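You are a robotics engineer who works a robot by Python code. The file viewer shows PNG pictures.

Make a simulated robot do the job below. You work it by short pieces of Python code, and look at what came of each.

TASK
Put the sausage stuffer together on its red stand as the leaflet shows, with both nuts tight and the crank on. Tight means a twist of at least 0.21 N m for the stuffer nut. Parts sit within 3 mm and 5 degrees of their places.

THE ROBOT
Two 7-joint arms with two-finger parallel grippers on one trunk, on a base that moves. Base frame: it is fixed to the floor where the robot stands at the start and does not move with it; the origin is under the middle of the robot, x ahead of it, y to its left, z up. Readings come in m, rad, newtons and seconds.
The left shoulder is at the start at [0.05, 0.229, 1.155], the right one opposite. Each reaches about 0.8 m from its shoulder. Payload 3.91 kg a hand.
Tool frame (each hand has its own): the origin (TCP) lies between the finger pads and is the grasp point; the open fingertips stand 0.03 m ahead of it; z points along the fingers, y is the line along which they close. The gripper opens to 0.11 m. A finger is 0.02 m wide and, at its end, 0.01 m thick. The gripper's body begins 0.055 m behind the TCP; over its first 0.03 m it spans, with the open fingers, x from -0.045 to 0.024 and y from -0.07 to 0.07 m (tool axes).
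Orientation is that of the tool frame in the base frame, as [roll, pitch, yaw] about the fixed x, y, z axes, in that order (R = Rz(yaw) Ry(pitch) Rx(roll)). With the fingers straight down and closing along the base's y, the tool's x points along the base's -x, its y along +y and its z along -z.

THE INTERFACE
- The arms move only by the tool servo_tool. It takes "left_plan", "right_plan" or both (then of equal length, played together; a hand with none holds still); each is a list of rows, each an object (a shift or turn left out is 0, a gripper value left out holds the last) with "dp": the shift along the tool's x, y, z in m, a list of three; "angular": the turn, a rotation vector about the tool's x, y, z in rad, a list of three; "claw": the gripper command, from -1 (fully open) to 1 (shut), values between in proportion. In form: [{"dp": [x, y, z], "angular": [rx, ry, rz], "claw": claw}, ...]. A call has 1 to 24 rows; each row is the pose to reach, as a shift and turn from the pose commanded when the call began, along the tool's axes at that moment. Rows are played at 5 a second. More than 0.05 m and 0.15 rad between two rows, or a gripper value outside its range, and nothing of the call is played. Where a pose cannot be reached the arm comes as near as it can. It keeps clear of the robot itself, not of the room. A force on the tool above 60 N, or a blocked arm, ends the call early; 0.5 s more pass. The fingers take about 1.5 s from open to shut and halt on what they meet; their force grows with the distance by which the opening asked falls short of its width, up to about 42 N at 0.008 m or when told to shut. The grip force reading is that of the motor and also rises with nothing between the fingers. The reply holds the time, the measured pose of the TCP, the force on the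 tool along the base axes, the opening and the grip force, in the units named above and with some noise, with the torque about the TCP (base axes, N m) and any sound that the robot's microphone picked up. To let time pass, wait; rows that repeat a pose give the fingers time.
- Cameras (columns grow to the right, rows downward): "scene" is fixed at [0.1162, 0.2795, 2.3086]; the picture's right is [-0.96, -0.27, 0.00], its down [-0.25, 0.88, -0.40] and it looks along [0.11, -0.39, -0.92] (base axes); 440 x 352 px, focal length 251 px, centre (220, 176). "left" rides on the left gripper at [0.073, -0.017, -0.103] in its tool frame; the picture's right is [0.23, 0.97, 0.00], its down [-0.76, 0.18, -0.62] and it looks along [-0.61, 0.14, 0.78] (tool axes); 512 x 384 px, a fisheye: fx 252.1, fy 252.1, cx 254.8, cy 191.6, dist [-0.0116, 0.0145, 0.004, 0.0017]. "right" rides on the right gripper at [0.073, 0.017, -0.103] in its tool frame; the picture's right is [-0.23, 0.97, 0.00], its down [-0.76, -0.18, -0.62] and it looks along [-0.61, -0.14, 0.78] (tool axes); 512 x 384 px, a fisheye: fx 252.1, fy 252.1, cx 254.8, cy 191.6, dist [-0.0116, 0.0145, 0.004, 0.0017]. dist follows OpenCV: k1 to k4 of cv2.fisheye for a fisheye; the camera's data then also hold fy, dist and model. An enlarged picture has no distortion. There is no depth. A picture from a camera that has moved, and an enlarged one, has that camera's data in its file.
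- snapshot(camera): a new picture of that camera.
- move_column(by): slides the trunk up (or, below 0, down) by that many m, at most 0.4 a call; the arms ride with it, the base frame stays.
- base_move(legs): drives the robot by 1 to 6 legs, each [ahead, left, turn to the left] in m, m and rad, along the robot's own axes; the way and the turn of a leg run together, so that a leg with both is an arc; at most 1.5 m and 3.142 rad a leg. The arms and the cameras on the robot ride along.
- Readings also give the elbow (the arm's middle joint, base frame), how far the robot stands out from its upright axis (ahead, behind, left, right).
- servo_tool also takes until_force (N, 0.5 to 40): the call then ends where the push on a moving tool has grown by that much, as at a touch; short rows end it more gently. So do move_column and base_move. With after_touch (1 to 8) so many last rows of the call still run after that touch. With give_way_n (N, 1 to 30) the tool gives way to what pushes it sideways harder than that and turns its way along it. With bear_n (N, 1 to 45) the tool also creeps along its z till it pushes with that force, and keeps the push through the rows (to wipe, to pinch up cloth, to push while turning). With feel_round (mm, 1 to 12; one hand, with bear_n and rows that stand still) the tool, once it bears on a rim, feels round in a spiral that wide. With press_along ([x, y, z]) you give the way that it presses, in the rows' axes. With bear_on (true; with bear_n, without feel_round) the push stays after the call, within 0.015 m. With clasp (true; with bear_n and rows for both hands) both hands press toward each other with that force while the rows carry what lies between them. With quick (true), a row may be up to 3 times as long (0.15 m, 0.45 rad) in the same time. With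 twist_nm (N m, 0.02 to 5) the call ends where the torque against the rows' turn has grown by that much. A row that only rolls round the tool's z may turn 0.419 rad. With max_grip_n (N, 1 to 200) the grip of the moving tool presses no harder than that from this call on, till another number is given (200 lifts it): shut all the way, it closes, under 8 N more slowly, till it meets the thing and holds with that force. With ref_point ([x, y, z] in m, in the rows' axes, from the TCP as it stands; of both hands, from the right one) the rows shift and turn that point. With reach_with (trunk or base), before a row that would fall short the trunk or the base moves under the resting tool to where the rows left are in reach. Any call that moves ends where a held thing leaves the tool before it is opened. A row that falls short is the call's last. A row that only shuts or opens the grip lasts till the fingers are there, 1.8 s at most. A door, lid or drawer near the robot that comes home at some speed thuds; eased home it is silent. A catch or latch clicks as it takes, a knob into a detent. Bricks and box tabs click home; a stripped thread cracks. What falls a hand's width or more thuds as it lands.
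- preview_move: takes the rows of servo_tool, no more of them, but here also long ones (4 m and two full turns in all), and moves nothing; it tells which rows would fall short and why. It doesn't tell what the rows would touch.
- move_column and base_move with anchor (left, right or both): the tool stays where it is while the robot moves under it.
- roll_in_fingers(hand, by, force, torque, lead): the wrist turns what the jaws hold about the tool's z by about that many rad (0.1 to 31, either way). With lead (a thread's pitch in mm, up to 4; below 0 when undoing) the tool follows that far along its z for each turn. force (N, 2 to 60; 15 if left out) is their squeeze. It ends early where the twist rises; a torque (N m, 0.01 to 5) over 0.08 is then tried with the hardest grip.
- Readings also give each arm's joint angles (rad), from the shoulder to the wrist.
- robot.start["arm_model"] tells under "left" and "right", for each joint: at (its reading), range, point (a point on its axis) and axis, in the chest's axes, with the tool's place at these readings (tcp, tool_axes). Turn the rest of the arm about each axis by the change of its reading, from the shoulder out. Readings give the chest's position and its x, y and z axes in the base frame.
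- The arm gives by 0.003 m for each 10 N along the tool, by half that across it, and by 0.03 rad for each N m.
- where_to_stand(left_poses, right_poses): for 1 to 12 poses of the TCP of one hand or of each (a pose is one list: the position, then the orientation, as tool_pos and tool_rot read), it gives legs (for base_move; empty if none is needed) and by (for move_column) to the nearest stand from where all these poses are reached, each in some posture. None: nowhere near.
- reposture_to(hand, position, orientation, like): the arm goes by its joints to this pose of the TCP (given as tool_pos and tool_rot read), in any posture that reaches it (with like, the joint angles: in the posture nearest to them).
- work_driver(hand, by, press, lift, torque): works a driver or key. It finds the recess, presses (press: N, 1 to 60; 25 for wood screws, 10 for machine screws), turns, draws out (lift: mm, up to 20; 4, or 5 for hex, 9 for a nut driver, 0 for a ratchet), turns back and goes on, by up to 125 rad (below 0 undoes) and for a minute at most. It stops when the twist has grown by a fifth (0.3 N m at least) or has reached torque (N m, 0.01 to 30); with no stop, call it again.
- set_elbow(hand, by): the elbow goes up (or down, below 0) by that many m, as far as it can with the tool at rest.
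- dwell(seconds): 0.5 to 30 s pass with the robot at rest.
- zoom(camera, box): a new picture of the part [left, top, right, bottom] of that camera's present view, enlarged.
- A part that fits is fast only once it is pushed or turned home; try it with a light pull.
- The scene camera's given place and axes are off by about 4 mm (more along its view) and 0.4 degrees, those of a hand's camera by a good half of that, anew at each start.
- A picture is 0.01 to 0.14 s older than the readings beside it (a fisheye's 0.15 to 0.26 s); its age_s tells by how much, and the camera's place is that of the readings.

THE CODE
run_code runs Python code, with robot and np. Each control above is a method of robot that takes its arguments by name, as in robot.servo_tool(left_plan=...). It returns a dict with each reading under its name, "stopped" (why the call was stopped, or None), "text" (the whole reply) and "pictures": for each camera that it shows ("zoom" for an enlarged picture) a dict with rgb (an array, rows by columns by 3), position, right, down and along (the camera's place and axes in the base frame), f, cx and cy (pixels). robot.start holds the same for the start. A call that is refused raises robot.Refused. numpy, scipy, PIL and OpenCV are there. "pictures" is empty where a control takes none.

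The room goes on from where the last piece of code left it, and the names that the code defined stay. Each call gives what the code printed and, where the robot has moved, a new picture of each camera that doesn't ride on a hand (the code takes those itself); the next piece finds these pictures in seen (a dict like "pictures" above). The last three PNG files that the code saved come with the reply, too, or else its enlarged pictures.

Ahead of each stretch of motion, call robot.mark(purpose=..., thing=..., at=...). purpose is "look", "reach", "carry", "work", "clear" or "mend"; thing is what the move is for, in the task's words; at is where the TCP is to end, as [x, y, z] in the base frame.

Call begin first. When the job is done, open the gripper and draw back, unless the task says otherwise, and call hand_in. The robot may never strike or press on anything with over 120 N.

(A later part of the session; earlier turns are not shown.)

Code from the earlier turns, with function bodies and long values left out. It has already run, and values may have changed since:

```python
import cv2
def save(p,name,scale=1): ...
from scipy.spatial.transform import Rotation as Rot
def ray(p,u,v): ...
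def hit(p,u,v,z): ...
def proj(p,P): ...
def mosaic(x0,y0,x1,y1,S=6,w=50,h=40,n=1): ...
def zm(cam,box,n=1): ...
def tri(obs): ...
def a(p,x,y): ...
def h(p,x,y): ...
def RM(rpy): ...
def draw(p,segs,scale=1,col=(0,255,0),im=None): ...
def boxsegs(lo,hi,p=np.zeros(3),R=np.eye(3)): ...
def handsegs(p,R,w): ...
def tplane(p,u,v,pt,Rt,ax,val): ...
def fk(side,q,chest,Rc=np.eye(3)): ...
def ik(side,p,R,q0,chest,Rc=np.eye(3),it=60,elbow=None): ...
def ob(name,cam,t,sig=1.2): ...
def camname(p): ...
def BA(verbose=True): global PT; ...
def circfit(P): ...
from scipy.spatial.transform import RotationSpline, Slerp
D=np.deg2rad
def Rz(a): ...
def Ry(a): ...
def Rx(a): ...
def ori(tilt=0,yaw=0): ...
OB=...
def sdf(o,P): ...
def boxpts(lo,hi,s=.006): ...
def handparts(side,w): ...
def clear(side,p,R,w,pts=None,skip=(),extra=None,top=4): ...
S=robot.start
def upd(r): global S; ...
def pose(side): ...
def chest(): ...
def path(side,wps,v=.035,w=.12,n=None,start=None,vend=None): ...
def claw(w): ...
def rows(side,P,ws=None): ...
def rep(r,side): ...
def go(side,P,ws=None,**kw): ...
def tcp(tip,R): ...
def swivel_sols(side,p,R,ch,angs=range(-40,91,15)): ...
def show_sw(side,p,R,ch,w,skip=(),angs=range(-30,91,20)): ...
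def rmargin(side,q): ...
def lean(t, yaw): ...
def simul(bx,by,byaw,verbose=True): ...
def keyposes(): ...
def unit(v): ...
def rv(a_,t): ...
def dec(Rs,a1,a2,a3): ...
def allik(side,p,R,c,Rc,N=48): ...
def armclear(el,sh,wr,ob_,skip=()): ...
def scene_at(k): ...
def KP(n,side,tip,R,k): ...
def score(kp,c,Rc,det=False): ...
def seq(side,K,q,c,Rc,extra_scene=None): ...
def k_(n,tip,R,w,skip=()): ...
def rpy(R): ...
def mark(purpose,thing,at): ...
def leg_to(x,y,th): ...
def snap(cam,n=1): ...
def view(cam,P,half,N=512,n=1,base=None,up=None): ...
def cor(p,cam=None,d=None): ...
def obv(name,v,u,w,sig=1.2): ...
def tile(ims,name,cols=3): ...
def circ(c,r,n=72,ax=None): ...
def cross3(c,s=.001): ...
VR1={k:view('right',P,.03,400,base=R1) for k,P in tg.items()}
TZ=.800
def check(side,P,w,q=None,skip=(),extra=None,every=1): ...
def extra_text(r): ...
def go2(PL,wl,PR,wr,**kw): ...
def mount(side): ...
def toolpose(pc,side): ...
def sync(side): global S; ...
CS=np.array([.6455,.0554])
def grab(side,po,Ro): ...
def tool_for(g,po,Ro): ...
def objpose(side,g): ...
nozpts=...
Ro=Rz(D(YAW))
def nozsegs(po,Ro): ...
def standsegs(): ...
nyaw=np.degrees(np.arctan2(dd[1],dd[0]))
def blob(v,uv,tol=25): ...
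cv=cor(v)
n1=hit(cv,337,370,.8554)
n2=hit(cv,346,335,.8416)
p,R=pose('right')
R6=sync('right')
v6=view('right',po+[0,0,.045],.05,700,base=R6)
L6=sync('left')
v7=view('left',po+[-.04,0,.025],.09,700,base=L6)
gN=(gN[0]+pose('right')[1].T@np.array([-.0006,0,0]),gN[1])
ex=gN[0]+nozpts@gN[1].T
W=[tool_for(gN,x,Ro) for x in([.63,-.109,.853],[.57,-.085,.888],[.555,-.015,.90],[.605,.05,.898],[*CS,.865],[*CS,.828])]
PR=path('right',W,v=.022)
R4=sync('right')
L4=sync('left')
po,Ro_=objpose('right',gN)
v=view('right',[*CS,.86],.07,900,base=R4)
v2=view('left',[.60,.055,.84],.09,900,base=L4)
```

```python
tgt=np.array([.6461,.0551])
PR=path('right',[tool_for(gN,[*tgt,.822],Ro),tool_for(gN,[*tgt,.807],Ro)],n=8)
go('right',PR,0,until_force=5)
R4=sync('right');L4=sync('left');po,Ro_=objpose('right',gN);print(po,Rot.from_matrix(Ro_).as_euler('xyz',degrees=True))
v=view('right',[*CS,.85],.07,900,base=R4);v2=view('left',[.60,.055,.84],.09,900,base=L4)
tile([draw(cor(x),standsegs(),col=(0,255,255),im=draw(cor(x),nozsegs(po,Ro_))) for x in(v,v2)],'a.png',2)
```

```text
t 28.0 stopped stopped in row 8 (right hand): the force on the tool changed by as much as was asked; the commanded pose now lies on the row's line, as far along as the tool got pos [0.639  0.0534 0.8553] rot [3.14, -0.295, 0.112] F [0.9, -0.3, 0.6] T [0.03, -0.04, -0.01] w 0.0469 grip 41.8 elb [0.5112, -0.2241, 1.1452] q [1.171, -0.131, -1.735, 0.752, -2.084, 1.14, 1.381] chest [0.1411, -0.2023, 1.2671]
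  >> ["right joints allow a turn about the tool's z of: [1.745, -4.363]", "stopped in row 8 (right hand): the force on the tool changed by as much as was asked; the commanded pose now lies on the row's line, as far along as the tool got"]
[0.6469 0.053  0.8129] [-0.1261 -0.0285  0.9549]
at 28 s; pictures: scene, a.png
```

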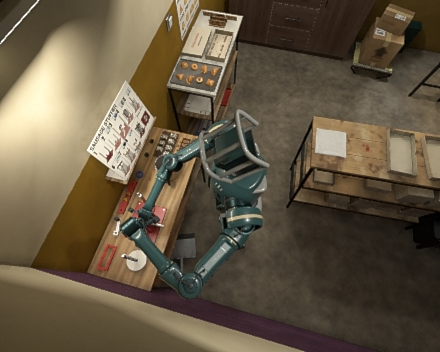

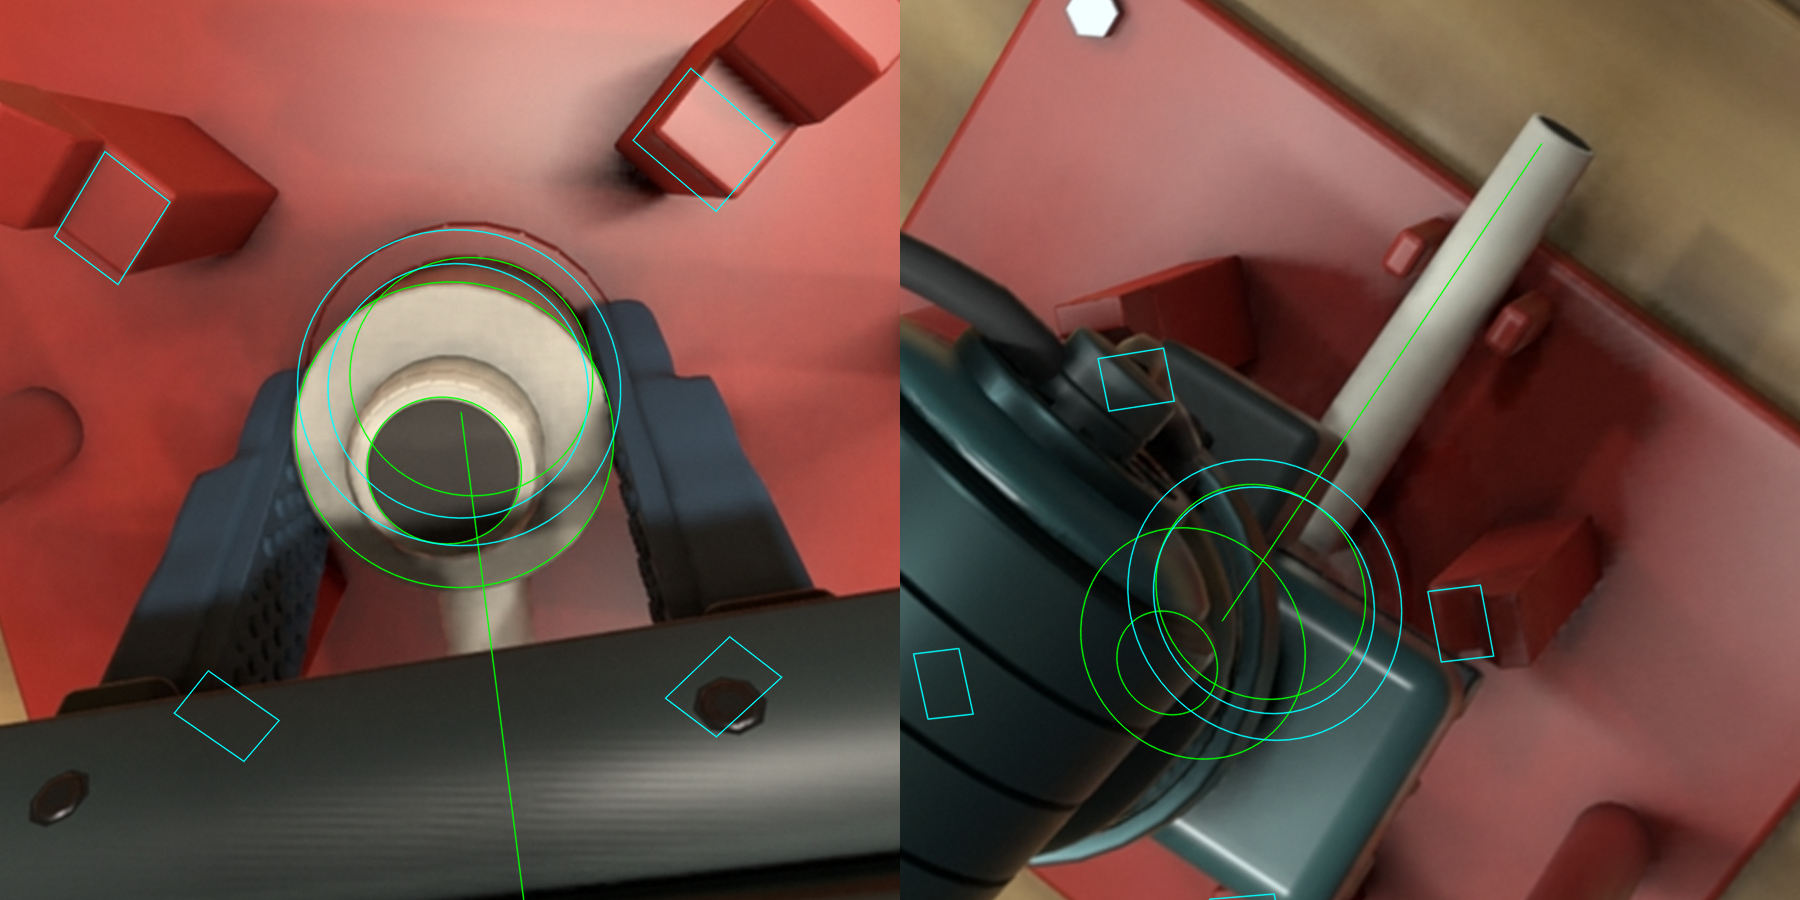

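```python
# keep a filtered estimate of each tool pose: commanded pose, corrected by the noisy readings
EST={}
def blend(a_,b_,k): return a_[0]+k*(b_[0]-a_[0]),Slerp([0,1],Rot.from_matrix([a_[1],b_[1]]))(k).as_matrix()
def meas(side,r):
    pc=robot.snapshot(camera=side)['pictures'][side];PIC[side]=pc
    return blend((np.array(r[side+'_tool_pos']),RM(r[side+'_tool_rot'])),toolpose(pc,side),.5)
PIC={'left':L4,'right':R4}
def pose(side): return EST[side]
EST['right']=blend((np.array([0.639,0.0534,0.8553]),RM([3.14,-0.295,0.112])),toolpose(R4,'right'),.5);EST['right']=(EST['right'][0]+[-.0005,.001,-.001],EST['right'][1])
EST['left']=(np.array([.49,.17,1.19]),ori(0,215))
def after(r,side,P):
    m=meas(side,r)
    if P is None: P=[EST[side]]
    d=m[0]-P[-1][0];da=Rot.from_matrix(m[1]@P[-1][1].T).as_rotvec()
    EST[side]=m if (r['stopped'] or np.linalg.norm(d)>.004 or np.linalg.norm(da)>.02) else blend(P[-1],m,.35)
    print('  ',side,'meas-aim mm',np.round(d*1000,1),'mrad',np.round(da*1000,1))
def go(side,P,ws=None,**kw):
    r=upd(robot.servo_tool(**{side+'_plan':rows(side,P,ws)},**kw));rep(r,side);extra_text(r);after(r,side,P);return r
def go2(PL,wl,PR,wr,**kw):
    r=upd(robot.servo_tool(left_plan=rows('left',PL,wl),right_plan=rows('right',PR,wr),**kw));rep(r,'left');rep(r,'right');extra_text(r);after(r,'left',PL);after(r,'right',PR);return r
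def tw(tip,R): return (tcp(tip,R),R)
GK=np.array([.8093,-.231]);OB['noz']=('c',CS,.024,.8,.853);OB['spig']=('c',CS,.0135,.8,.867);OB['tube']=('b',[.524,.046,.82],[.63,.064,.844])
OB['cyl']=('c',[.625,-.289],.06,TZ,.951);OB['bar']=('b',[.80,-.174,TZ],[.84,.045,.817])
def corner_pose(c,R):   # pose whose lowest fingertip corner line passes through c
    return np.array(c)-R@np.array([-.01,0,.03]),R
Rg=ori(45,-28);fg=Rz(D(-28))@[1,0,0]
pre=corner_pose(np.array([*GK,.80])-fg*.02+[0,0,.025],Rg)
p,R=pose('right')
W=[(p+[-.008,0,.045],R),tw([.615,.045,.91],ori(25,3)),tw([.575,-.02,.92],ori(37,-6)),tw([.61,-.10,.90],ori(45,-18)),tw([.70,-.16,.865],ori(45,-26)),pre]
PR=[(p,R)]+path('right',W,v=.028,n=21)
check('right',PR,[.056]*4+[.062]*18)
print(robot.preview_move(right_plan=rows('right',PR))['text'])
```

```text
0 [0.64  0.054 0.855] e0 m0.26 j2 elb [ 0.51 -0.22  1.15] [(4, 'finger', 'noz'), (6, 'finger', 'sup2'), (10, 'finger', 'supb2')]
1 [0.639 0.054 0.865] e0 m0.28 j2 elb [ 0.51 -0.22  1.15] [(4, 'finger', 'noz'), (9, 'finger', 'sup2'), (13, 'finger', 'supb2')]
2 [0.635 0.054 0.888] e0 m0.31 j2 elb [ 0.52 -0.23  1.16] [(7, 'finger', 'noz'), (14, 'finger', 'spig'), (15, 'finger', 'sup2')]
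3 [0.627 0.054 0.911] e0 m0.35 j2 elb [ 0.53 -0.24  1.17] [(20, 'finger', 'sup2'), (20, 'finger', 'supb2'), (23, 'finger', 'spig')]
4 [0.609 0.048 0.933] e0 m0.38 j2 elb [ 0.54 -0.25  1.19] [(24, 'finger', 'supb3'), (25, 'finger', 'supb2'), (33, 'finger', 'postR')]
5 [0.592 0.037 0.939] e0 m0.40 j2 elb [ 0.55 -0.25  1.19] [(29, 'finger', 'supb3'), (34, 'finger', 'supb2'), (35, 'finger', 'postR')]
6 [0.573 0.017 0.942] e0 m0.42 j2 elb [ 0.55 -0.26  1.19] [(39, 'finger', 'supb3'), (42, 'finger', 'postR'), (47, 'cam', 'postR')]
7 [ 0.559 -0.007  0.944] e0 m0.40 j6 elb [ 0.55 -0.27  1.19] [(42, 'finger', 'supb3'), (55, 'finger', 'postR'), (58, 'finger', 'sup3')]
8 [ 0.558 -0.03   0.943] e0 m0.33 j6 elb [ 0.56 -0.27  1.19] [(37, 'finger', 'supb3'), (56, 'finger', 'sup3'), (57, 'finger', 'postR')]
9 [ 0.566 -0.054  0.937] e0 m0.29 j6 elb [ 0.56 -0.29  1.18] [(34, 'finger', 'supb3'), (39, 'finger', 'postR'), (44, 'finger', 'studR')]
10 [ 0.579 -0.077  0.928] e0 m0.27 j6 elb [ 0.56 -0.3   1.18] [(23, 'finger', 'postR'), (28, 'finger', 'studR'), (46, 'finger', 'supb3')]
11 [ 0.592 -0.096  0.92 ] e0 m0.26 j6 elb [ 0.57 -0.31  1.18] [(25, 'finger', 'postR'), (30, 'finger', 'studR'), (47, 'finger', 'handle')]
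12 [ 0.609 -0.111  0.912] e0 m0.29 j6 elb [ 0.57 -0.32  1.18] [(26, 'finger', 'postR'), (32, 'finger', 'studR'), (33, 'body', 'postR')]
13 [ 0.63  -0.123  0.904] e0 m0.34 j6 elb [ 0.57 -0.33  1.18] [(24, 'body', 'postR'), (29, 'body', 'studR'), (31, 'body', 'handle')]
14 [ 0.652 -0.135  0.896] e0 m0.39 j6 elb [ 0.57 -0.34  1.17] [(23, 'body', 'handle'), (25, 'body', 'postR'), (30, 'body', 'studR')]
15 [ 0.675 -0.147  0.888] e0 m0.39 j5 elb [ 0.57 -0.35  1.17] [(23, 'body', 'handle'), (24, 'body', 'postR'), (30, 'body', 'studR')]
16 [ 0.695 -0.16   0.881] e0 m0.39 j5 elb [ 0.57 -0.36  1.17] [(21, 'body', 'handle'), (27, 'body', 'postR'), (32, 'body', 'studR')]
17 [ 0.716 -0.173  0.874] e0 m0.38 j5 elb [ 0.57 -0.36  1.17] [(20, 'body', 'handle'), (28, 'wrist', 'postR'), (29, 'body', 'cyl')]
18 [ 0.736 -0.187  0.867] e0 m0.38 j5 elb [ 0.57 -0.37  1.17] [(19, 'cam', 'shelf'), (27, 'body', 'cyl'), (30, 'body', 'handle')]
19 [ 0.757 -0.2    0.86 ] e0 m0.38 j5 elb [ 0.57 -0.37  1.17] [(10, 'cam', 'shelf'), (19, 'finger', 'bar'), (25, 'body', 'cyl')]
20 [ 0.773 -0.211  0.855] e0 m0.38 j5 elb [ 0.57 -0.38  1.17] [(12, 'cam', 'shelf'), (12, 'finger', 'bar'), (23, 'body', 'cyl')]
21 [ 0.779 -0.215  0.853] e0 m0.39 j5 elb [ 0.57 -0.38  1.17] [(14, 'cam', 'shelf'), (14, 'finger', 'bar'), (23, 'body', 'cyl')]
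every row is in reach
at 28 s; pictures: scene
```

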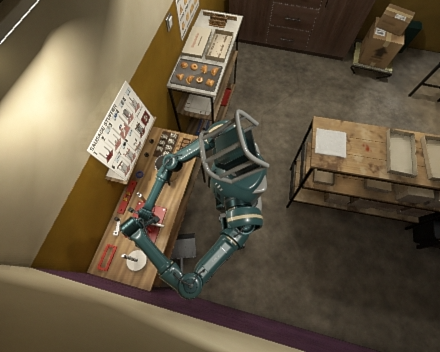

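```python
p,R=pose('right')
PR=[(p,R)]+path('right',[(p+[-.006,0,.04],R),tw([.622,.048,.905],ori(24,4))],n=5)
mark('clear','nozzle elbow',PR[-1][0])
go('right',PR,.056)
L4=snap('left')
v=view('right',[*CS,.85],.07,900,base=PIC['right']);v2=view('left',[.60,.055,.84],.09,900,base=L4)
tile([draw(cor(x),standsegs(),col=(0,255,255),im=draw(cor(x),nozsegs(np.array([*CS,.811]),Ro))) for x in(v,v2)],'a.png',2)
```

```text
t 29.8 stopped None pos [0.6104 0.0448 0.9313] rot [3.141, -0.421, 0.067] F [0.4, -0.8, -0.5] T [-0.04, 0.01, 0.02] w 0.0558 grip 0.0 elb [0.5426, -0.2503, 1.1868] q [1.314, -0.009, -1.756, 1.201, -2.182, 1.351, 1.712] chest [0.1411, -0.2022, 1.2671]
  >> ["right joints allow a turn about the tool's z of: [1.571, -4.712]"]
   right meas-aim mm [ 0.9 -1.5 -0.9] mrad [ 0.3 -1.8 -3.8]
at 30 s; pictures: scene, a.png
```

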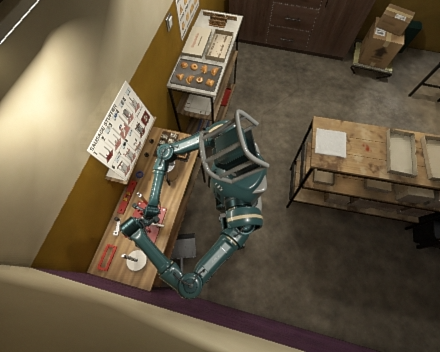

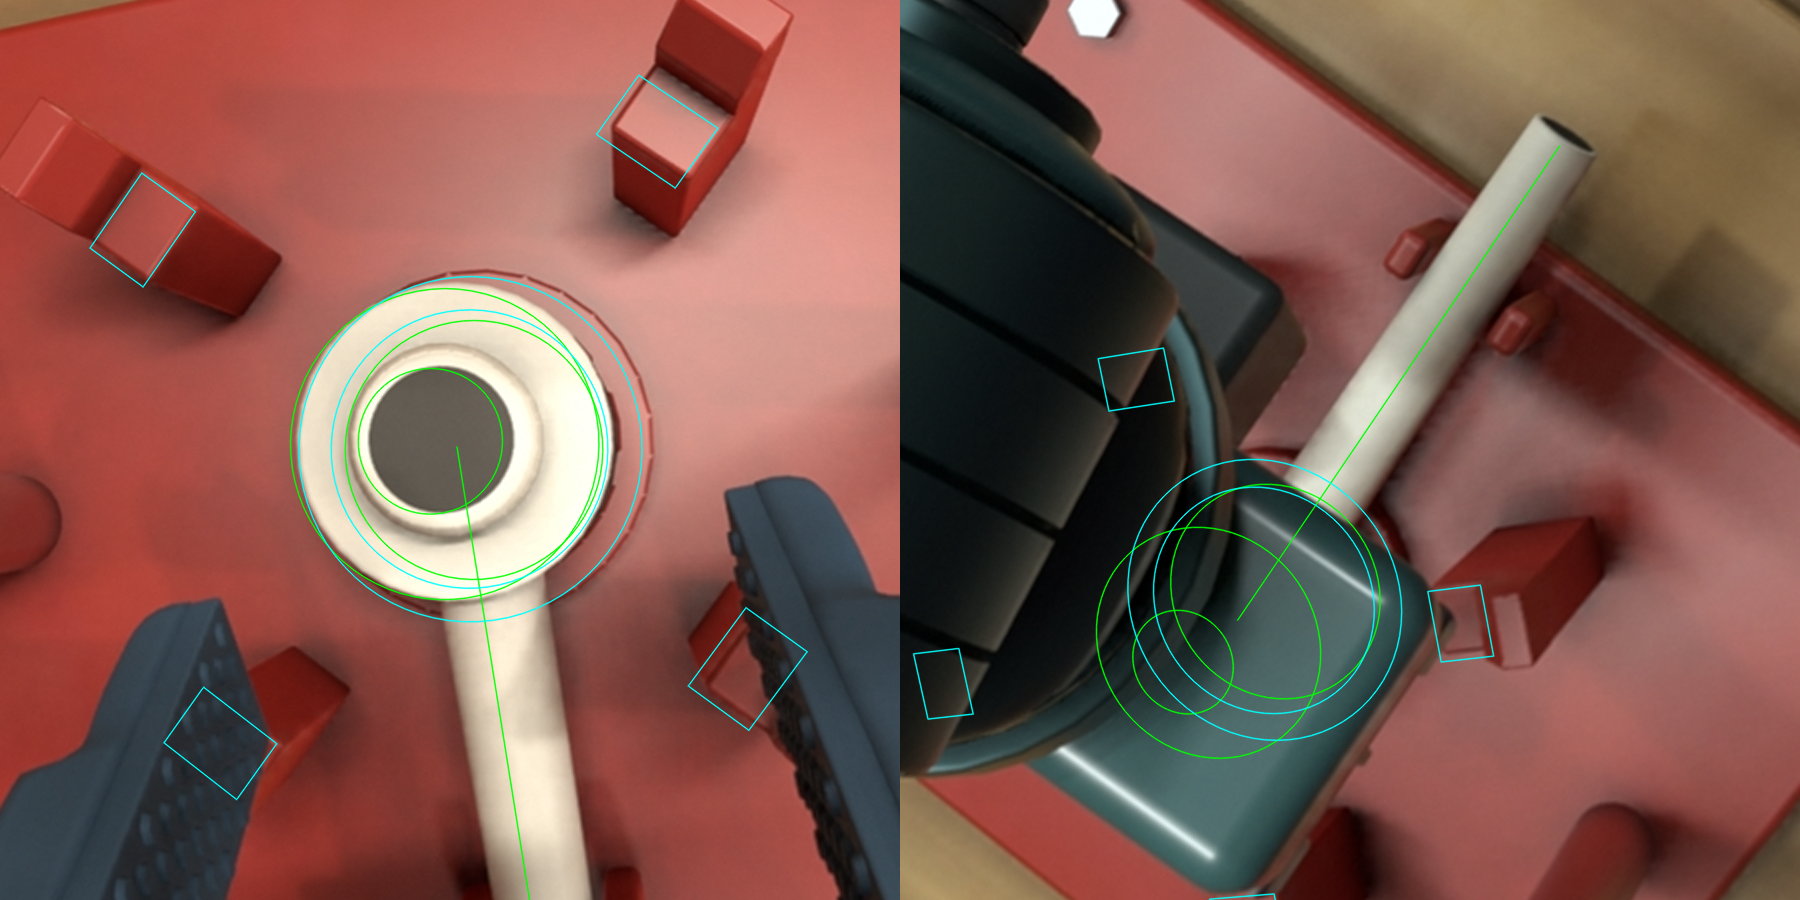

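```python
pre=corner_pose(np.array([*GK,.80])-fg*.012+[0,0,.02],Rg)
W=[tw([.575,-.02,.92],ori(37,-6)),tw([.61,-.10,.895],ori(45,-18)),tw([.70,-.16,.85],ori(45,-26)),pre]
PR=path('right',W,v=.026);print(len(PR),[clear('right',p,R,.062,top=1)[0] for p,R in PR])
mark('reach','blue gasket',corner_pose([*GK,.801],Rg)[0])
go('right',PR,.062)
p,R=pose('right');pc=PIC['right'];pp,RR_=toolpose(pc,'right')
v=view('right',[*GK,.806],.05,900,base=pc)
tile([draw(cor(v),[circ([*GK,.806],.024),circ([*GK,.806],.0145)]+handsegs(pp,RR_,S['right_width'])[:24]),cv2.resize(pc['rgb'],(1200,900))],'a.png',2)
```

```text
18 [(25, 'finger', 'supb3'), (33, 'finger', 'supb3'), (44, 'finger', 'supb3'), (40, 'finger', 'supb3'), (34, 'finger', 'supb3'), (31, 'finger', 'postR'), (21, 'finger', 'postR'), (25, 'finger', 'postR'), (28, 'finger', 'postR'), (24, 'body', 'postR'), (23, 'body', 'handle'), (22, 'body', 'handle'), (20, 'body', 'handle'), (21, 'body', 'handle'), (23, 'cam', 'shelf'), (8, 'finger', 'bar'), (11, 'finger', 'bar'), (15, 'finger', 'bar')]
t 33.8 stopped None pos [ 0.7835 -0.2203  0.8494] rot [-3.134, -0.784, -0.499] F [-0.2, 0.1, 0.3] T [-0.03, 0.01, -0.04] w 0.0618 grip 0.1 elb [0.5742, -0.3745, 1.1698] q [1.255, 0.396, -2.058, 1.141, -2.445, 1.218, 2.178] chest [0.1411, -0.2012, 1.2695]
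  >> ["right joints allow a turn about the tool's z of: [1.047, -5.236]"]
   right meas-aim mm [-2.1 -0.2  0.5] mrad [ 5.6 -0.1 -5.7]
at 34 s; pictures: scene
```

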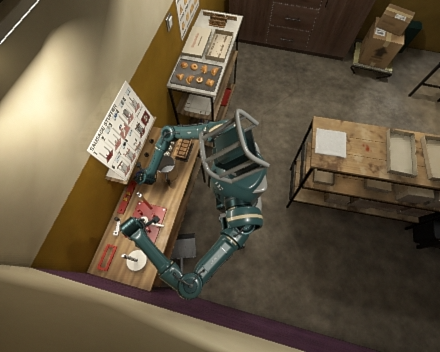

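View /workdir/runs/start0/a.png

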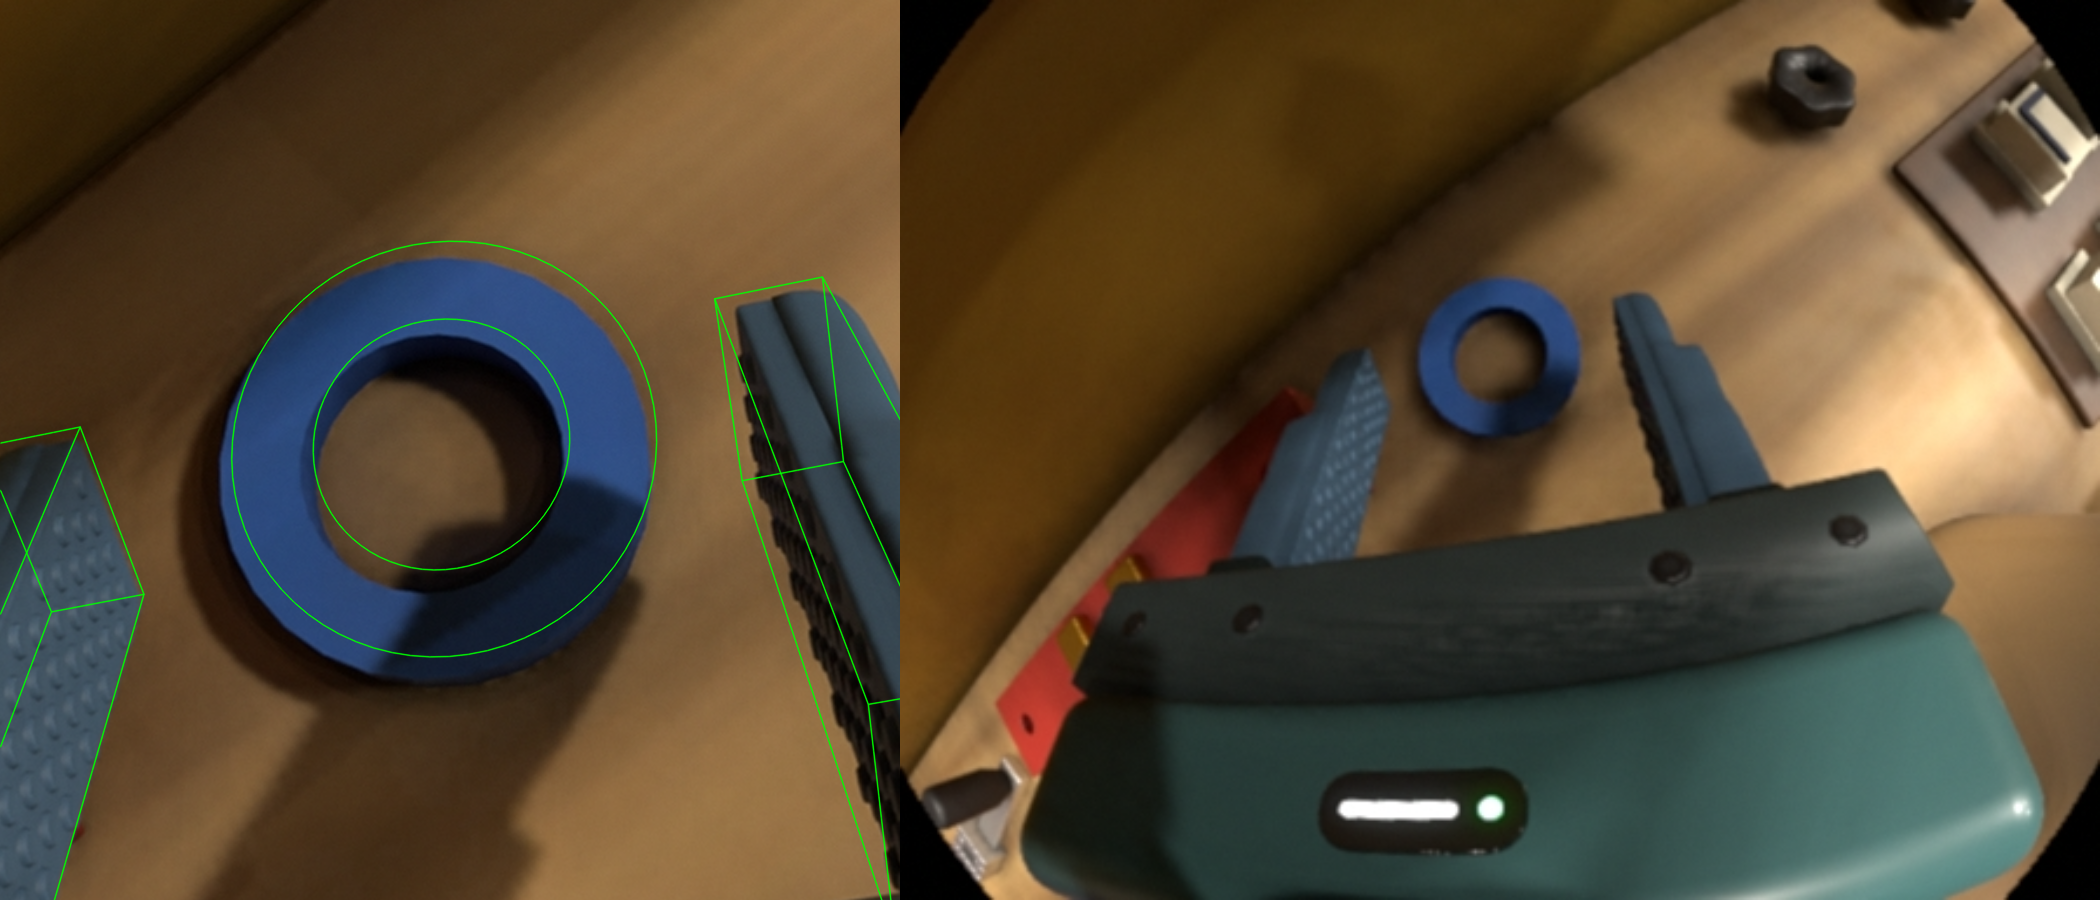

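```python
def fix(v,side=None):
    """calibrated picture, placed by the filtered tool pose"""
    side=v.get('cam',side);B=v['B'] if 'B' in v else np.array([v['right'],v['down'],v['along']]).T
    pp,RR_=toolpose(dict(position=v['position'],right=B[:,0],down=B[:,1],along=B[:,2]),side);p,R=EST[side];M=R@RR_.T
    q=cor(v,side);q['position']=p+M@(q['position']-pp)
    for k in('right','down','along'): q[k]=M@q[k]
    return q
def edgefit(v,c,r,z=None,search=.002,n=60,arcs=None,pol=0,show=False,chan=None):
    """fit a level circle to the strongest edge near it; returns centre, radius, rms, points"""
    c=np.array(c,float);im=cv2.GaussianBlur(v['rgb'].astype(np.float32),(0,0),1.2);P=[];ts=np.linspace(0,360,n,endpoint=False)
    if arcs: ts=np.concatenate([np.linspace(a_,b_,max(3,int(abs(b_-a_)/360*n*1.5))) for a_,b_ in arcs])
    s=np.linspace(-search,search,81)
    for t in D(ts):
        X=c+np.outer(r+s,[np.cos(t),np.sin(t),0]);uv=proj(v,X).astype(np.float32)
        if (uv<2).any() or (uv[:,0]>im.shape[1]-3).any() or (uv[:,1]>im.shape[0]-3).any(): continue
        pr=cv2.remap(im,uv[None,:,0],uv[None,:,1],cv2.INTER_LINEAR)[0];g=np.gradient(pr,axis=0)
        g=np.linalg.norm(g,axis=1) if not pol else pol*(g.sum(1) if chan is None else g@np.array(chan,float))
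        g=np.convolve(g,np.ones(5)/5,'same');P.append(X[3+np.argmax(g[3:-3])])
    P=np.array(P);keep=np.ones(len(P),bool)
    for _ in range(4):
        cc,rr,sd=circfit(P[keep]);e=np.abs(np.linalg.norm(P[:,:2]-cc,axis=1)-rr);keep=e<max(2*np.median(e)*1.5,1e-4)
    return cc,round(rr,5),round(sd,5),int(keep.sum())
fv=fix(v)
for z in(.806,.808): print(z,edgefit(fv,hit(fv,433,463.5,z),.0145),edgefit(fv,hit(fv,433,463.5,z),.024))
print(edgefit(cor(VR1['gasket']),[*GK,.808],.0145),edgefit(cor(VR1['gasket']),[*GK,.806],.0145))
vn=view('right',PT['nut1']-[0,0,.004],.03,600,base=pc);vs=view('right',[.74,-.41,.815],.06,600,base=pc);vb=view('right',[.80,-.12,.815],.07,600,base=pc)
tile([draw(cor(vn),[circ([*PT['nut1'][:2],z],.016) for z in(.80,.81,.82)]),draw(cor(vs),boxsegs([.62,-.6,.8],[.77,-.37,.835])),vb],'a.png',3)
```

```text
0.806 (array([ 0.8093, -0.2301]), np.float64(0.01488), np.float64(5e-05), 46) (array([ 0.8088, -0.2301]), np.float64(0.02452), np.float64(0.0003), 60)
0.808 (array([ 0.8086, -0.2301]), np.float64(0.0147), np.float64(5e-05), 48) (array([ 0.8082, -0.23  ]), np.float64(0.02423), np.float64(0.0003), 60)
(array([ 0.8091, -0.2308]), np.float64(0.01476), np.float64(3e-05), 52) (array([ 0.8098, -0.2309]), np.float64(0.01483), np.float64(3e-05), 48)
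at 34 s; pictures: a.png
```

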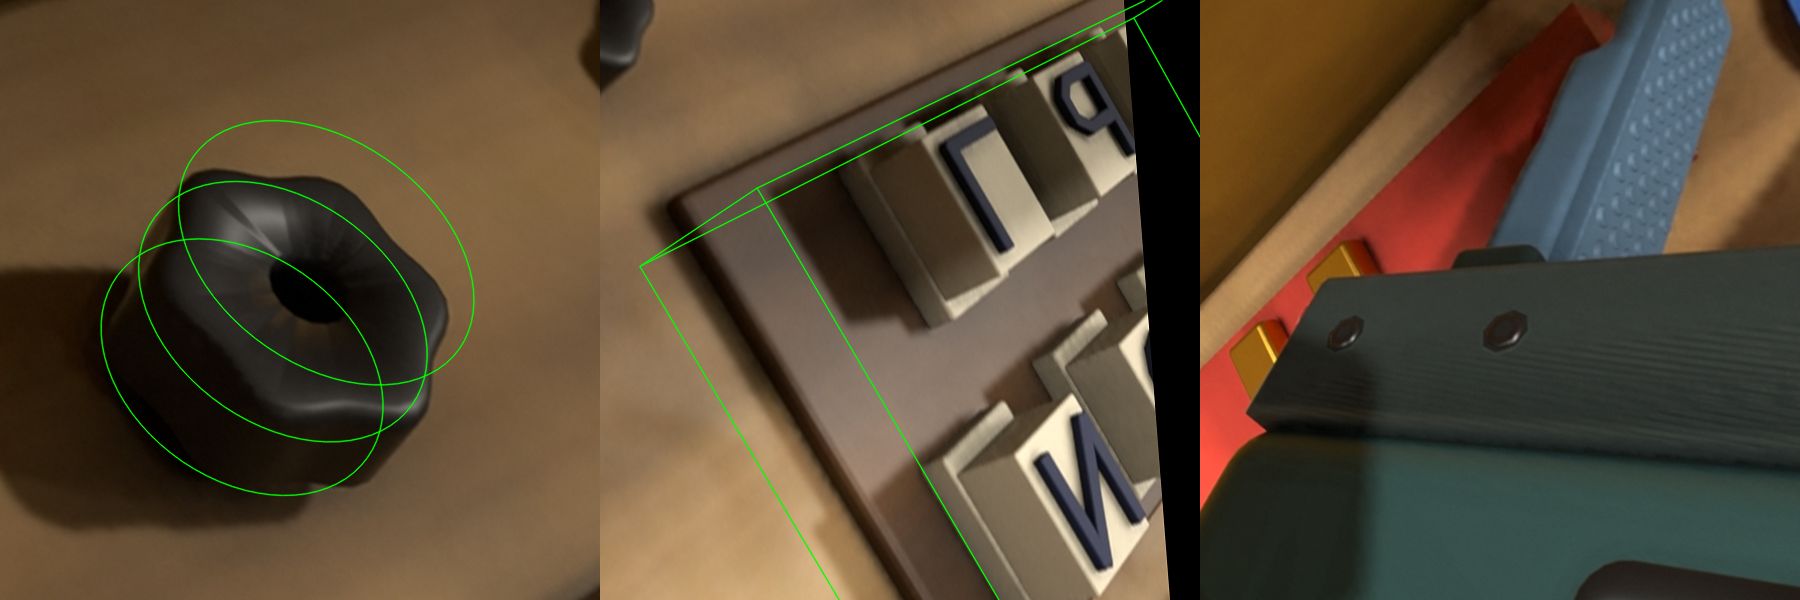

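```python
GK=np.array([.8087,-.2301])
PR=path('right',[corner_pose(np.array([*GK,.808])+fg*.001,Rg),corner_pose(np.array([*GK,.794])+fg*.001,Rg)],n=8)
go('right',PR,.060,until_force=3)
p,R=pose('right');print('corner',p+R@[-.01,0,.03]);pc=PIC['right']
v=view('right',[*GK,.806],.05,900,base=pc)
tile([draw(fix(v),[circ([*GK,.807],.024),circ([*GK,.807],.0145)]+handsegs(p,R,S['right_width'])[:24])],'a.png',1)
```

```text
t 35.9 stopped stopped in row 8 (right hand): the force on the tool changed by as much as was asked; the commanded pose now lies on the row's line, as far along as the tool got pos [ 0.7975 -0.2239  0.8286] rot [3.139, -0.789, -0.485] F [0.4, 0.4, 0.1] T [0.02, 0.03, -0.03] w 0.0606 grip 0.0 elb [0.5676, -0.3647, 1.1569] q [1.204, 0.356, -2.056, 1.011, -2.454, 1.147, 2.143] chest [0.141, -0.2012, 1.2694]
  >> ["right joints allow a turn about the tool's z of: [1.047, -5.236]", "stopped in row 8 (right hand): the force on the tool changed by as much as was asked; the commanded pose now lies on the row's line, as far along as the tool got"]
   right meas-aim mm [0.2 0.2 6.6] mrad [-2.6 -2.   1.9]
corner [ 0.8098 -0.2304  0.8007]
at 36 s; pictures: scene, a.png
```

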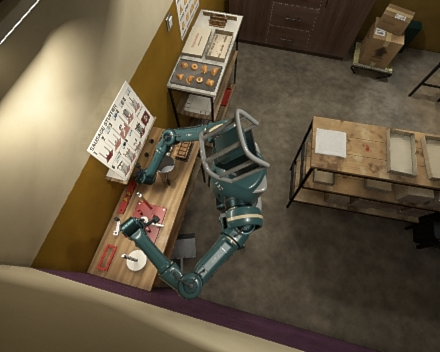

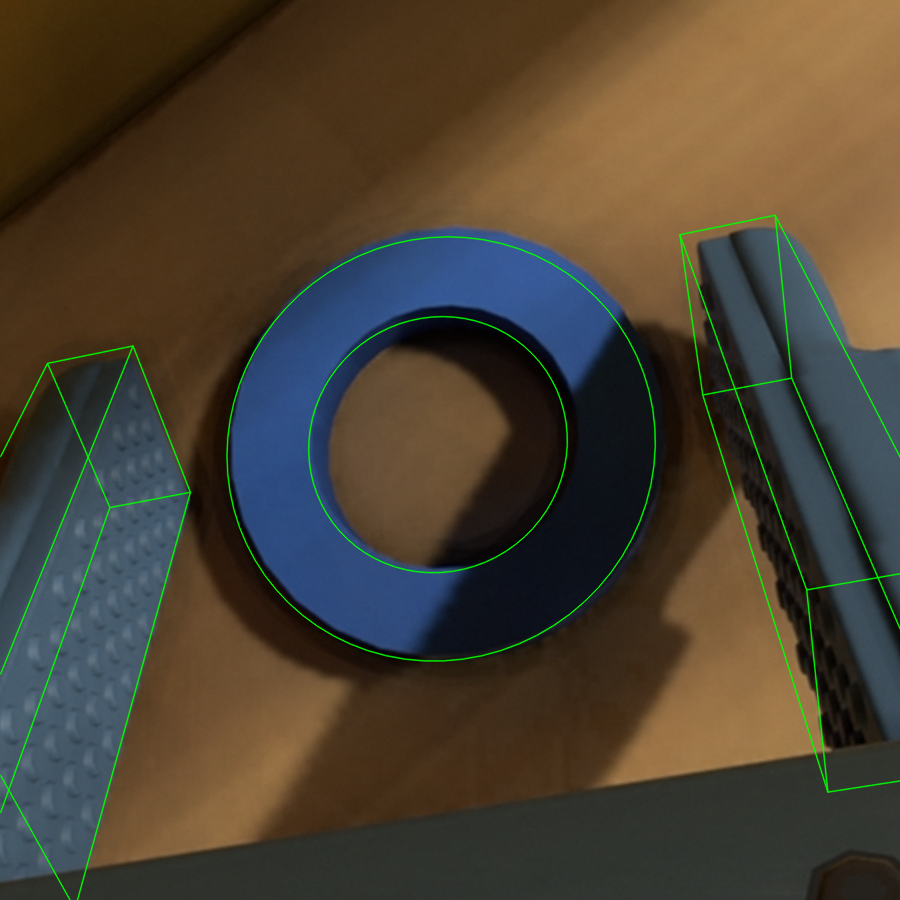

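```python
p,R=pose('right')
go('right',[(p,R)],0)
p,R=pose('right')
mark('carry','blue gasket',corner_pose([*CS,.853],ori(45,5))[0])
PR=path('right',[(p-fg*.008+[0,0,.014],R)],n=3)
go('right',PR,0)
p,R=pose('right');pc=PIC['right'];c=p+R@[-.01,0,.03]+[0,0,.006]
v=view('right',c,.045,900,base=pc);fv=fix(v)
for dz in(0,.002): print(edgefit(fv,c+[0,0,dz],.0147,search=.003),edgefit(fv,c+[0,0,dz],.024,search=.003),c)
tile([draw(fv,[circ(c,.024),circ(c,.0147)]+handsegs(p,R,S['right_width'])[:24])],'a.png',1)
```

```text
t 36.8 stopped None pos [ 0.7974 -0.2239  0.8285] rot [3.138, -0.789, -0.485] F [-0.5, -0.1, 0.0] T [0.06, -0.02, -0.02] w 0.0469 grip 41.3 elb [0.5672, -0.3632, 1.1533] q [1.204, 0.356, -2.056, 1.011, -2.454, 1.147, 2.143] chest [0.1411, -0.2013, 1.2695]
  >> ["right joints allow a turn about the tool's z of: [1.047, -5.236]"]
   right meas-aim mm [-0.1 -0.  -0.1] mrad [-0.5  0.2 -0.5]
t 37.8 stopped None pos [ 0.7895 -0.2213  0.8421] rot [3.138, -0.789, -0.485] F [-0.2, -0.4, -0.6] T [0.0, -0.02, 0.02] w 0.0469 grip 41.7 elb [0.5713, -0.3708, 1.163] q [1.236, 0.386, -2.053, 1.1, -2.457, 1.196, 2.161] chest [0.1411, -0.2012, 1.2694]
  >> ["right joints allow a turn about the tool's z of: [1.047, -5.236]"]
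   right meas-aim mm [-0.7 -1.4 -0.9] mrad [-0.2  0.1 -0.5]
(array([ 0.8018, -0.2275]), np.float64(0.01491), np.float64(0.00016), 43) (array([ 0.8017, -0.2274]), np.float64(0.02443), np.float64(0.00021), 49) [ 0.8025 -0.2271  0.8203]
(array([ 0.8013, -0.2274]), np.float64(0.01477), np.float64(5e-05), 45) (array([ 0.8011, -0.2274]), np.float64(0.02409), np.float64(0.00021), 48) [ 0.8025 -0.2271  0.8203]
at 38 s; pictures: scene, a.png
```

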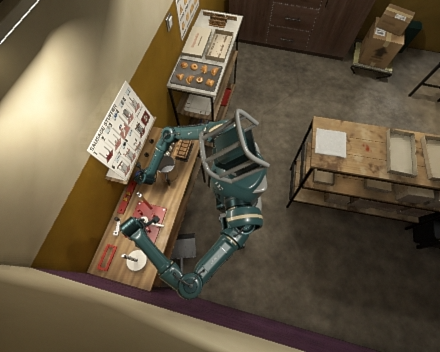

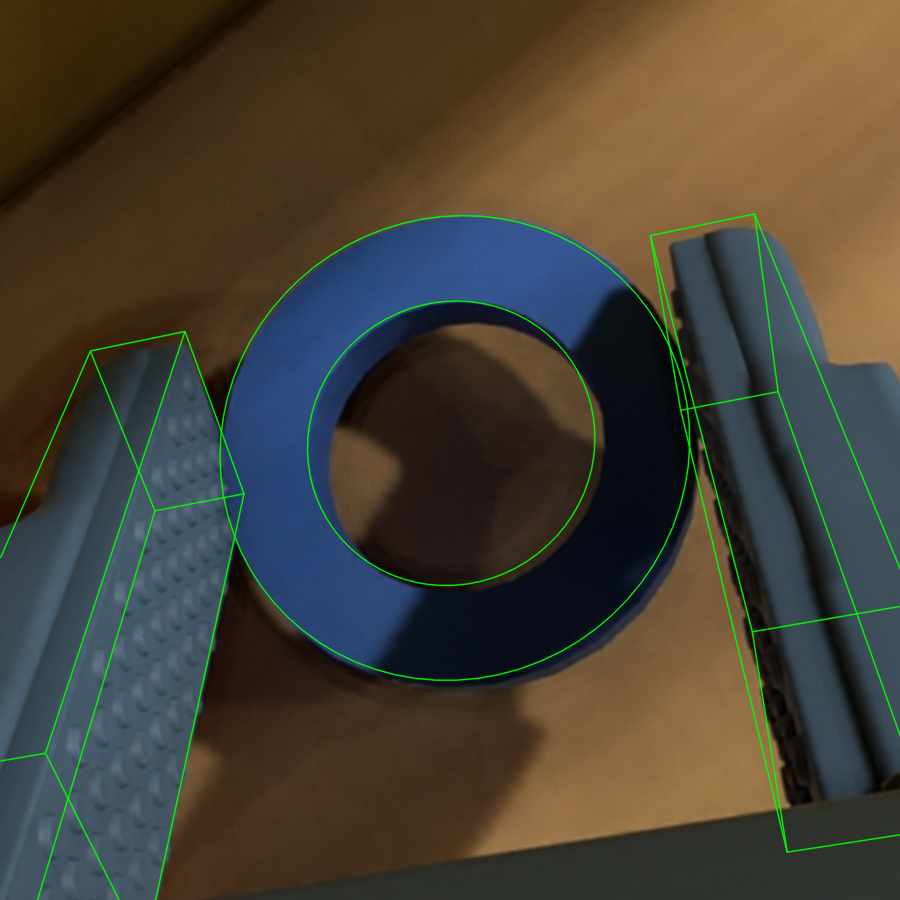

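```python
gG=grab('right',[.8013,-.2274,.8143],Rz(D(-28)))
CS2=np.array([.6460,.0546])
def gw(x,y,z,yaw): return tool_for(gG,[x,y,z],Rz(D(yaw)))
W=[gw(.70,-.16,.832,-26),gw(.605,-.105,.865,-18),gw(.572,-.03,.895,-6),gw(.605,.045,.897,2),gw(*CS2,.874,3)]
ex=gG[0]+np.vstack([circ([0,0,z],.024,24) for z in(0,.008)])@gG[1].T
PR=path('right',W,v=.022);print(len(PR),[clear('right',p,R,.048,extra=ex,top=1)[0] for p,R in PR]);print(clear('right',*gw(*CS2,.853,3),.058))
check('right',PR,.048,every=4)
```

```text
22 [(15, 'finger', 'bar'), (8, 'finger', 'bar'), (20, 'finger', 'bar'), (23, 'finger', 'table'), (21, 'body', 'handle'), (23, 'body', 'handle'), (23, 'body', 'handle'), (22, 'body', 'handle'), (23, 'body', 'handle'), (32, 'body', 'handle'), (34, 'finger', 'postR'), (31, 'finger', 'postR'), (30, 'finger', 'postR'), (27, 'finger', 'supb3'), (21, 'finger', 'supb3'), (17, 'load', 'supb3'), (17, 'load', 'supb3'), (18, 'finger', 'supb3'), (18, 'finger', 'supb3'), (21, 'load', 'supb3'), (12, 'load', 'spig'), (12, 'load', 'spig')]
[(5, 'finger', 'noz'), (7, 'finger', 'supb2'), (10, 'finger', 'supb3'), (13, 'finger', 'sup2')]
0 [ 0.783 -0.215  0.843] e0 m0.40 j5 elb [ 0.57 -0.37  1.16] [(15, 'finger', 'bar'), (15, 'finger', 'table'), (24, 'cam', 'shelf')]
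4 [ 0.712 -0.168  0.855] e0 m0.39 j5 elb [ 0.57 -0.35  1.17] [(21, 'body', 'handle'), (27, 'finger', 'table'), (27, 'wrist', 'postR')]
8 [ 0.633 -0.127  0.876] e0 m0.38 j5 elb [ 0.57 -0.33  1.17] [(23, 'body', 'handle'), (26, 'body', 'postR'), (31, 'body', 'studR')]
12 [ 0.574 -0.074  0.907] e0 m0.31 j6 elb [ 0.56 -0.29  1.18] [(30, 'finger', 'postR'), (35, 'finger', 'studR'), (42, 'finger', 'supb3')]
16 [0.568 0.012 0.925] e0 m0.34 j2 elb [ 0.54 -0.24  1.19] [(25, 'finger', 'supb3'), (40, 'finger', 'sup3'), (43, 'finger', 'postR')]
20 [0.626 0.054 0.907] e0 m0.27 j2 elb [ 0.52 -0.22  1.18] [(16, 'finger', 'spig'), (22, 'finger', 'supb2'), (24, 'finger', 'supb3')]
21 [0.633 0.055 0.902] e0 m0.26 j2 elb [ 0.52 -0.22  1.18] [(13, 'finger', 'spig'), (21, 'finger', 'noz'), (23, 'finger', 'supb2')]
at 38 s; pictures: none, as the robot has not moved
```

```python
go('right',PR,0)
po,Ro_=objpose('right',gG);pc=PIC['right'];print(po)
v=view('right',po+[0,0,.004],.045,900,base=pc);fv=fix(v)
print('gasket',edgefit(fv,po+[0,0,.008],.0147,search=.0015));print('disc',edgefit(fv,[*CS2,.8664],.0102,search=.003,pol=1))
tile([draw(fv,[circ([*CS2,.8664],.0102),circ([*CS2,.8526],.024)],col=(0,255,255),im=draw(fv,[circ(po+[0,0,.008],.024),circ(po+[0,0,.008],.0147)]))],'a.png',1)
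```

```text
t 42.7 stopped None pos [0.6329 0.0518 0.9043] rot [3.14, -0.784, 0.054] F [0.3, 0.9, 0.4] T [-0.02, -0.01, -0.04] w 0.0469 grip 41.9 elb [0.5226, -0.2214, 1.1744] q [1.279, -0.126, -1.991, 1.098, -2.487, 1.314, 1.977] chest [0.1403, -0.2021, 1.2706]
  >> ["right joints allow a turn about the tool's z of: [1.222, -5.236]"]
   right meas-aim mm [ 0.5 -2.1  2.3] mrad [ 1.   4.5 -0.6]
[0.6461 0.0539 0.8748]
gasket (array([0.6461, 0.0539]), np.float64(0.01472), np.float64(8e-05), 42)
disc (array([0.6439, 0.0536]), np.float64(0.01038), np.float64(3e-05), 51)
at 43 s; pictures: scene, a.png
```

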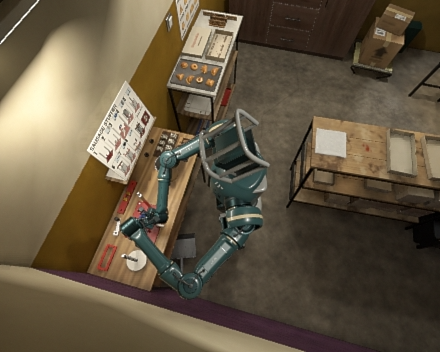

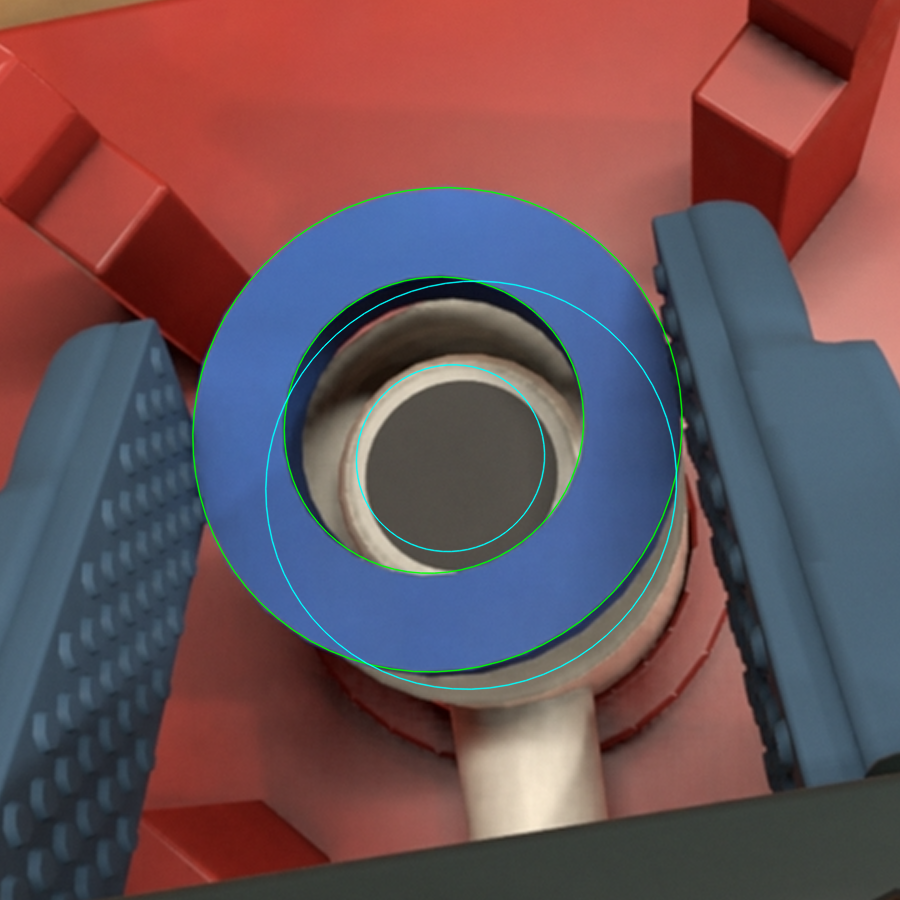

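```python
t2=[.6441,.0536]
PR=path('right',[gw(*t2,.869,3),gw(*t2,.848,3)],n=9)
go('right',PR,0,until_force=3)
po,Ro_=objpose('right',gG);pc=PIC['right'];print(po)
v=view('right',po+[0,0,.004],.045,800,base=pc);fv=fix(v);L4=snap('left');v2=view('left',[*CS,.86],.05,800,base=L4)
print('gasket',edgefit(fv,po+[0,0,.008],.024,search=.0015));print('disc',edgefit(fv,[*t2,.8664],.0102,search=.002,pol=1))
tile([draw(fv,[circ([*t2,.8664],.0102),circ([*t2,.8526],.024)],col=(0,255,255),im=draw(fv,[circ(po+[0,0,.008],.024),circ(po+[0,0,.008],.0147)])),v2],'a.png',2)
```

```text
t 44.8 stopped stopped in row 8 (right hand): the force on the tool changed by as much as was asked; the commanded pose now lies on the row's line, as far along as the tool got pos [0.6316 0.0524 0.8824] rot [-3.141, -0.784, 0.054] F [-0.5, 0.1, 0.0] T [-0.02, -0.02, 0.0] w 0.0469 grip 41.2 elb [0.5115, -0.2152, 1.16] q [1.23, -0.152, -2.011, 1.03, -2.512, 1.279, 1.984] chest [0.1401, -0.2021, 1.2705]
  >> ["right joints allow a turn about the tool's z of: [1.222, -5.236]", "stopped in row 8 (right hand): the force on the tool changed by as much as was asked; the commanded pose now lies on the row's line, as far along as the tool got"]
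   right meas-aim mm [ 0.6 -0.3  6.3] mrad [ 2.5  4.  -0.7]
[0.6446 0.0533 0.8543]
gasket (array([0.6446, 0.0533]), np.float64(0.02397), np.float64(8e-05), 44)
disc (array([0.6443, 0.0529]), np.float64(0.01047), np.float64(2e-05), 60)
at 45 s; pictures: scene, a.png
```

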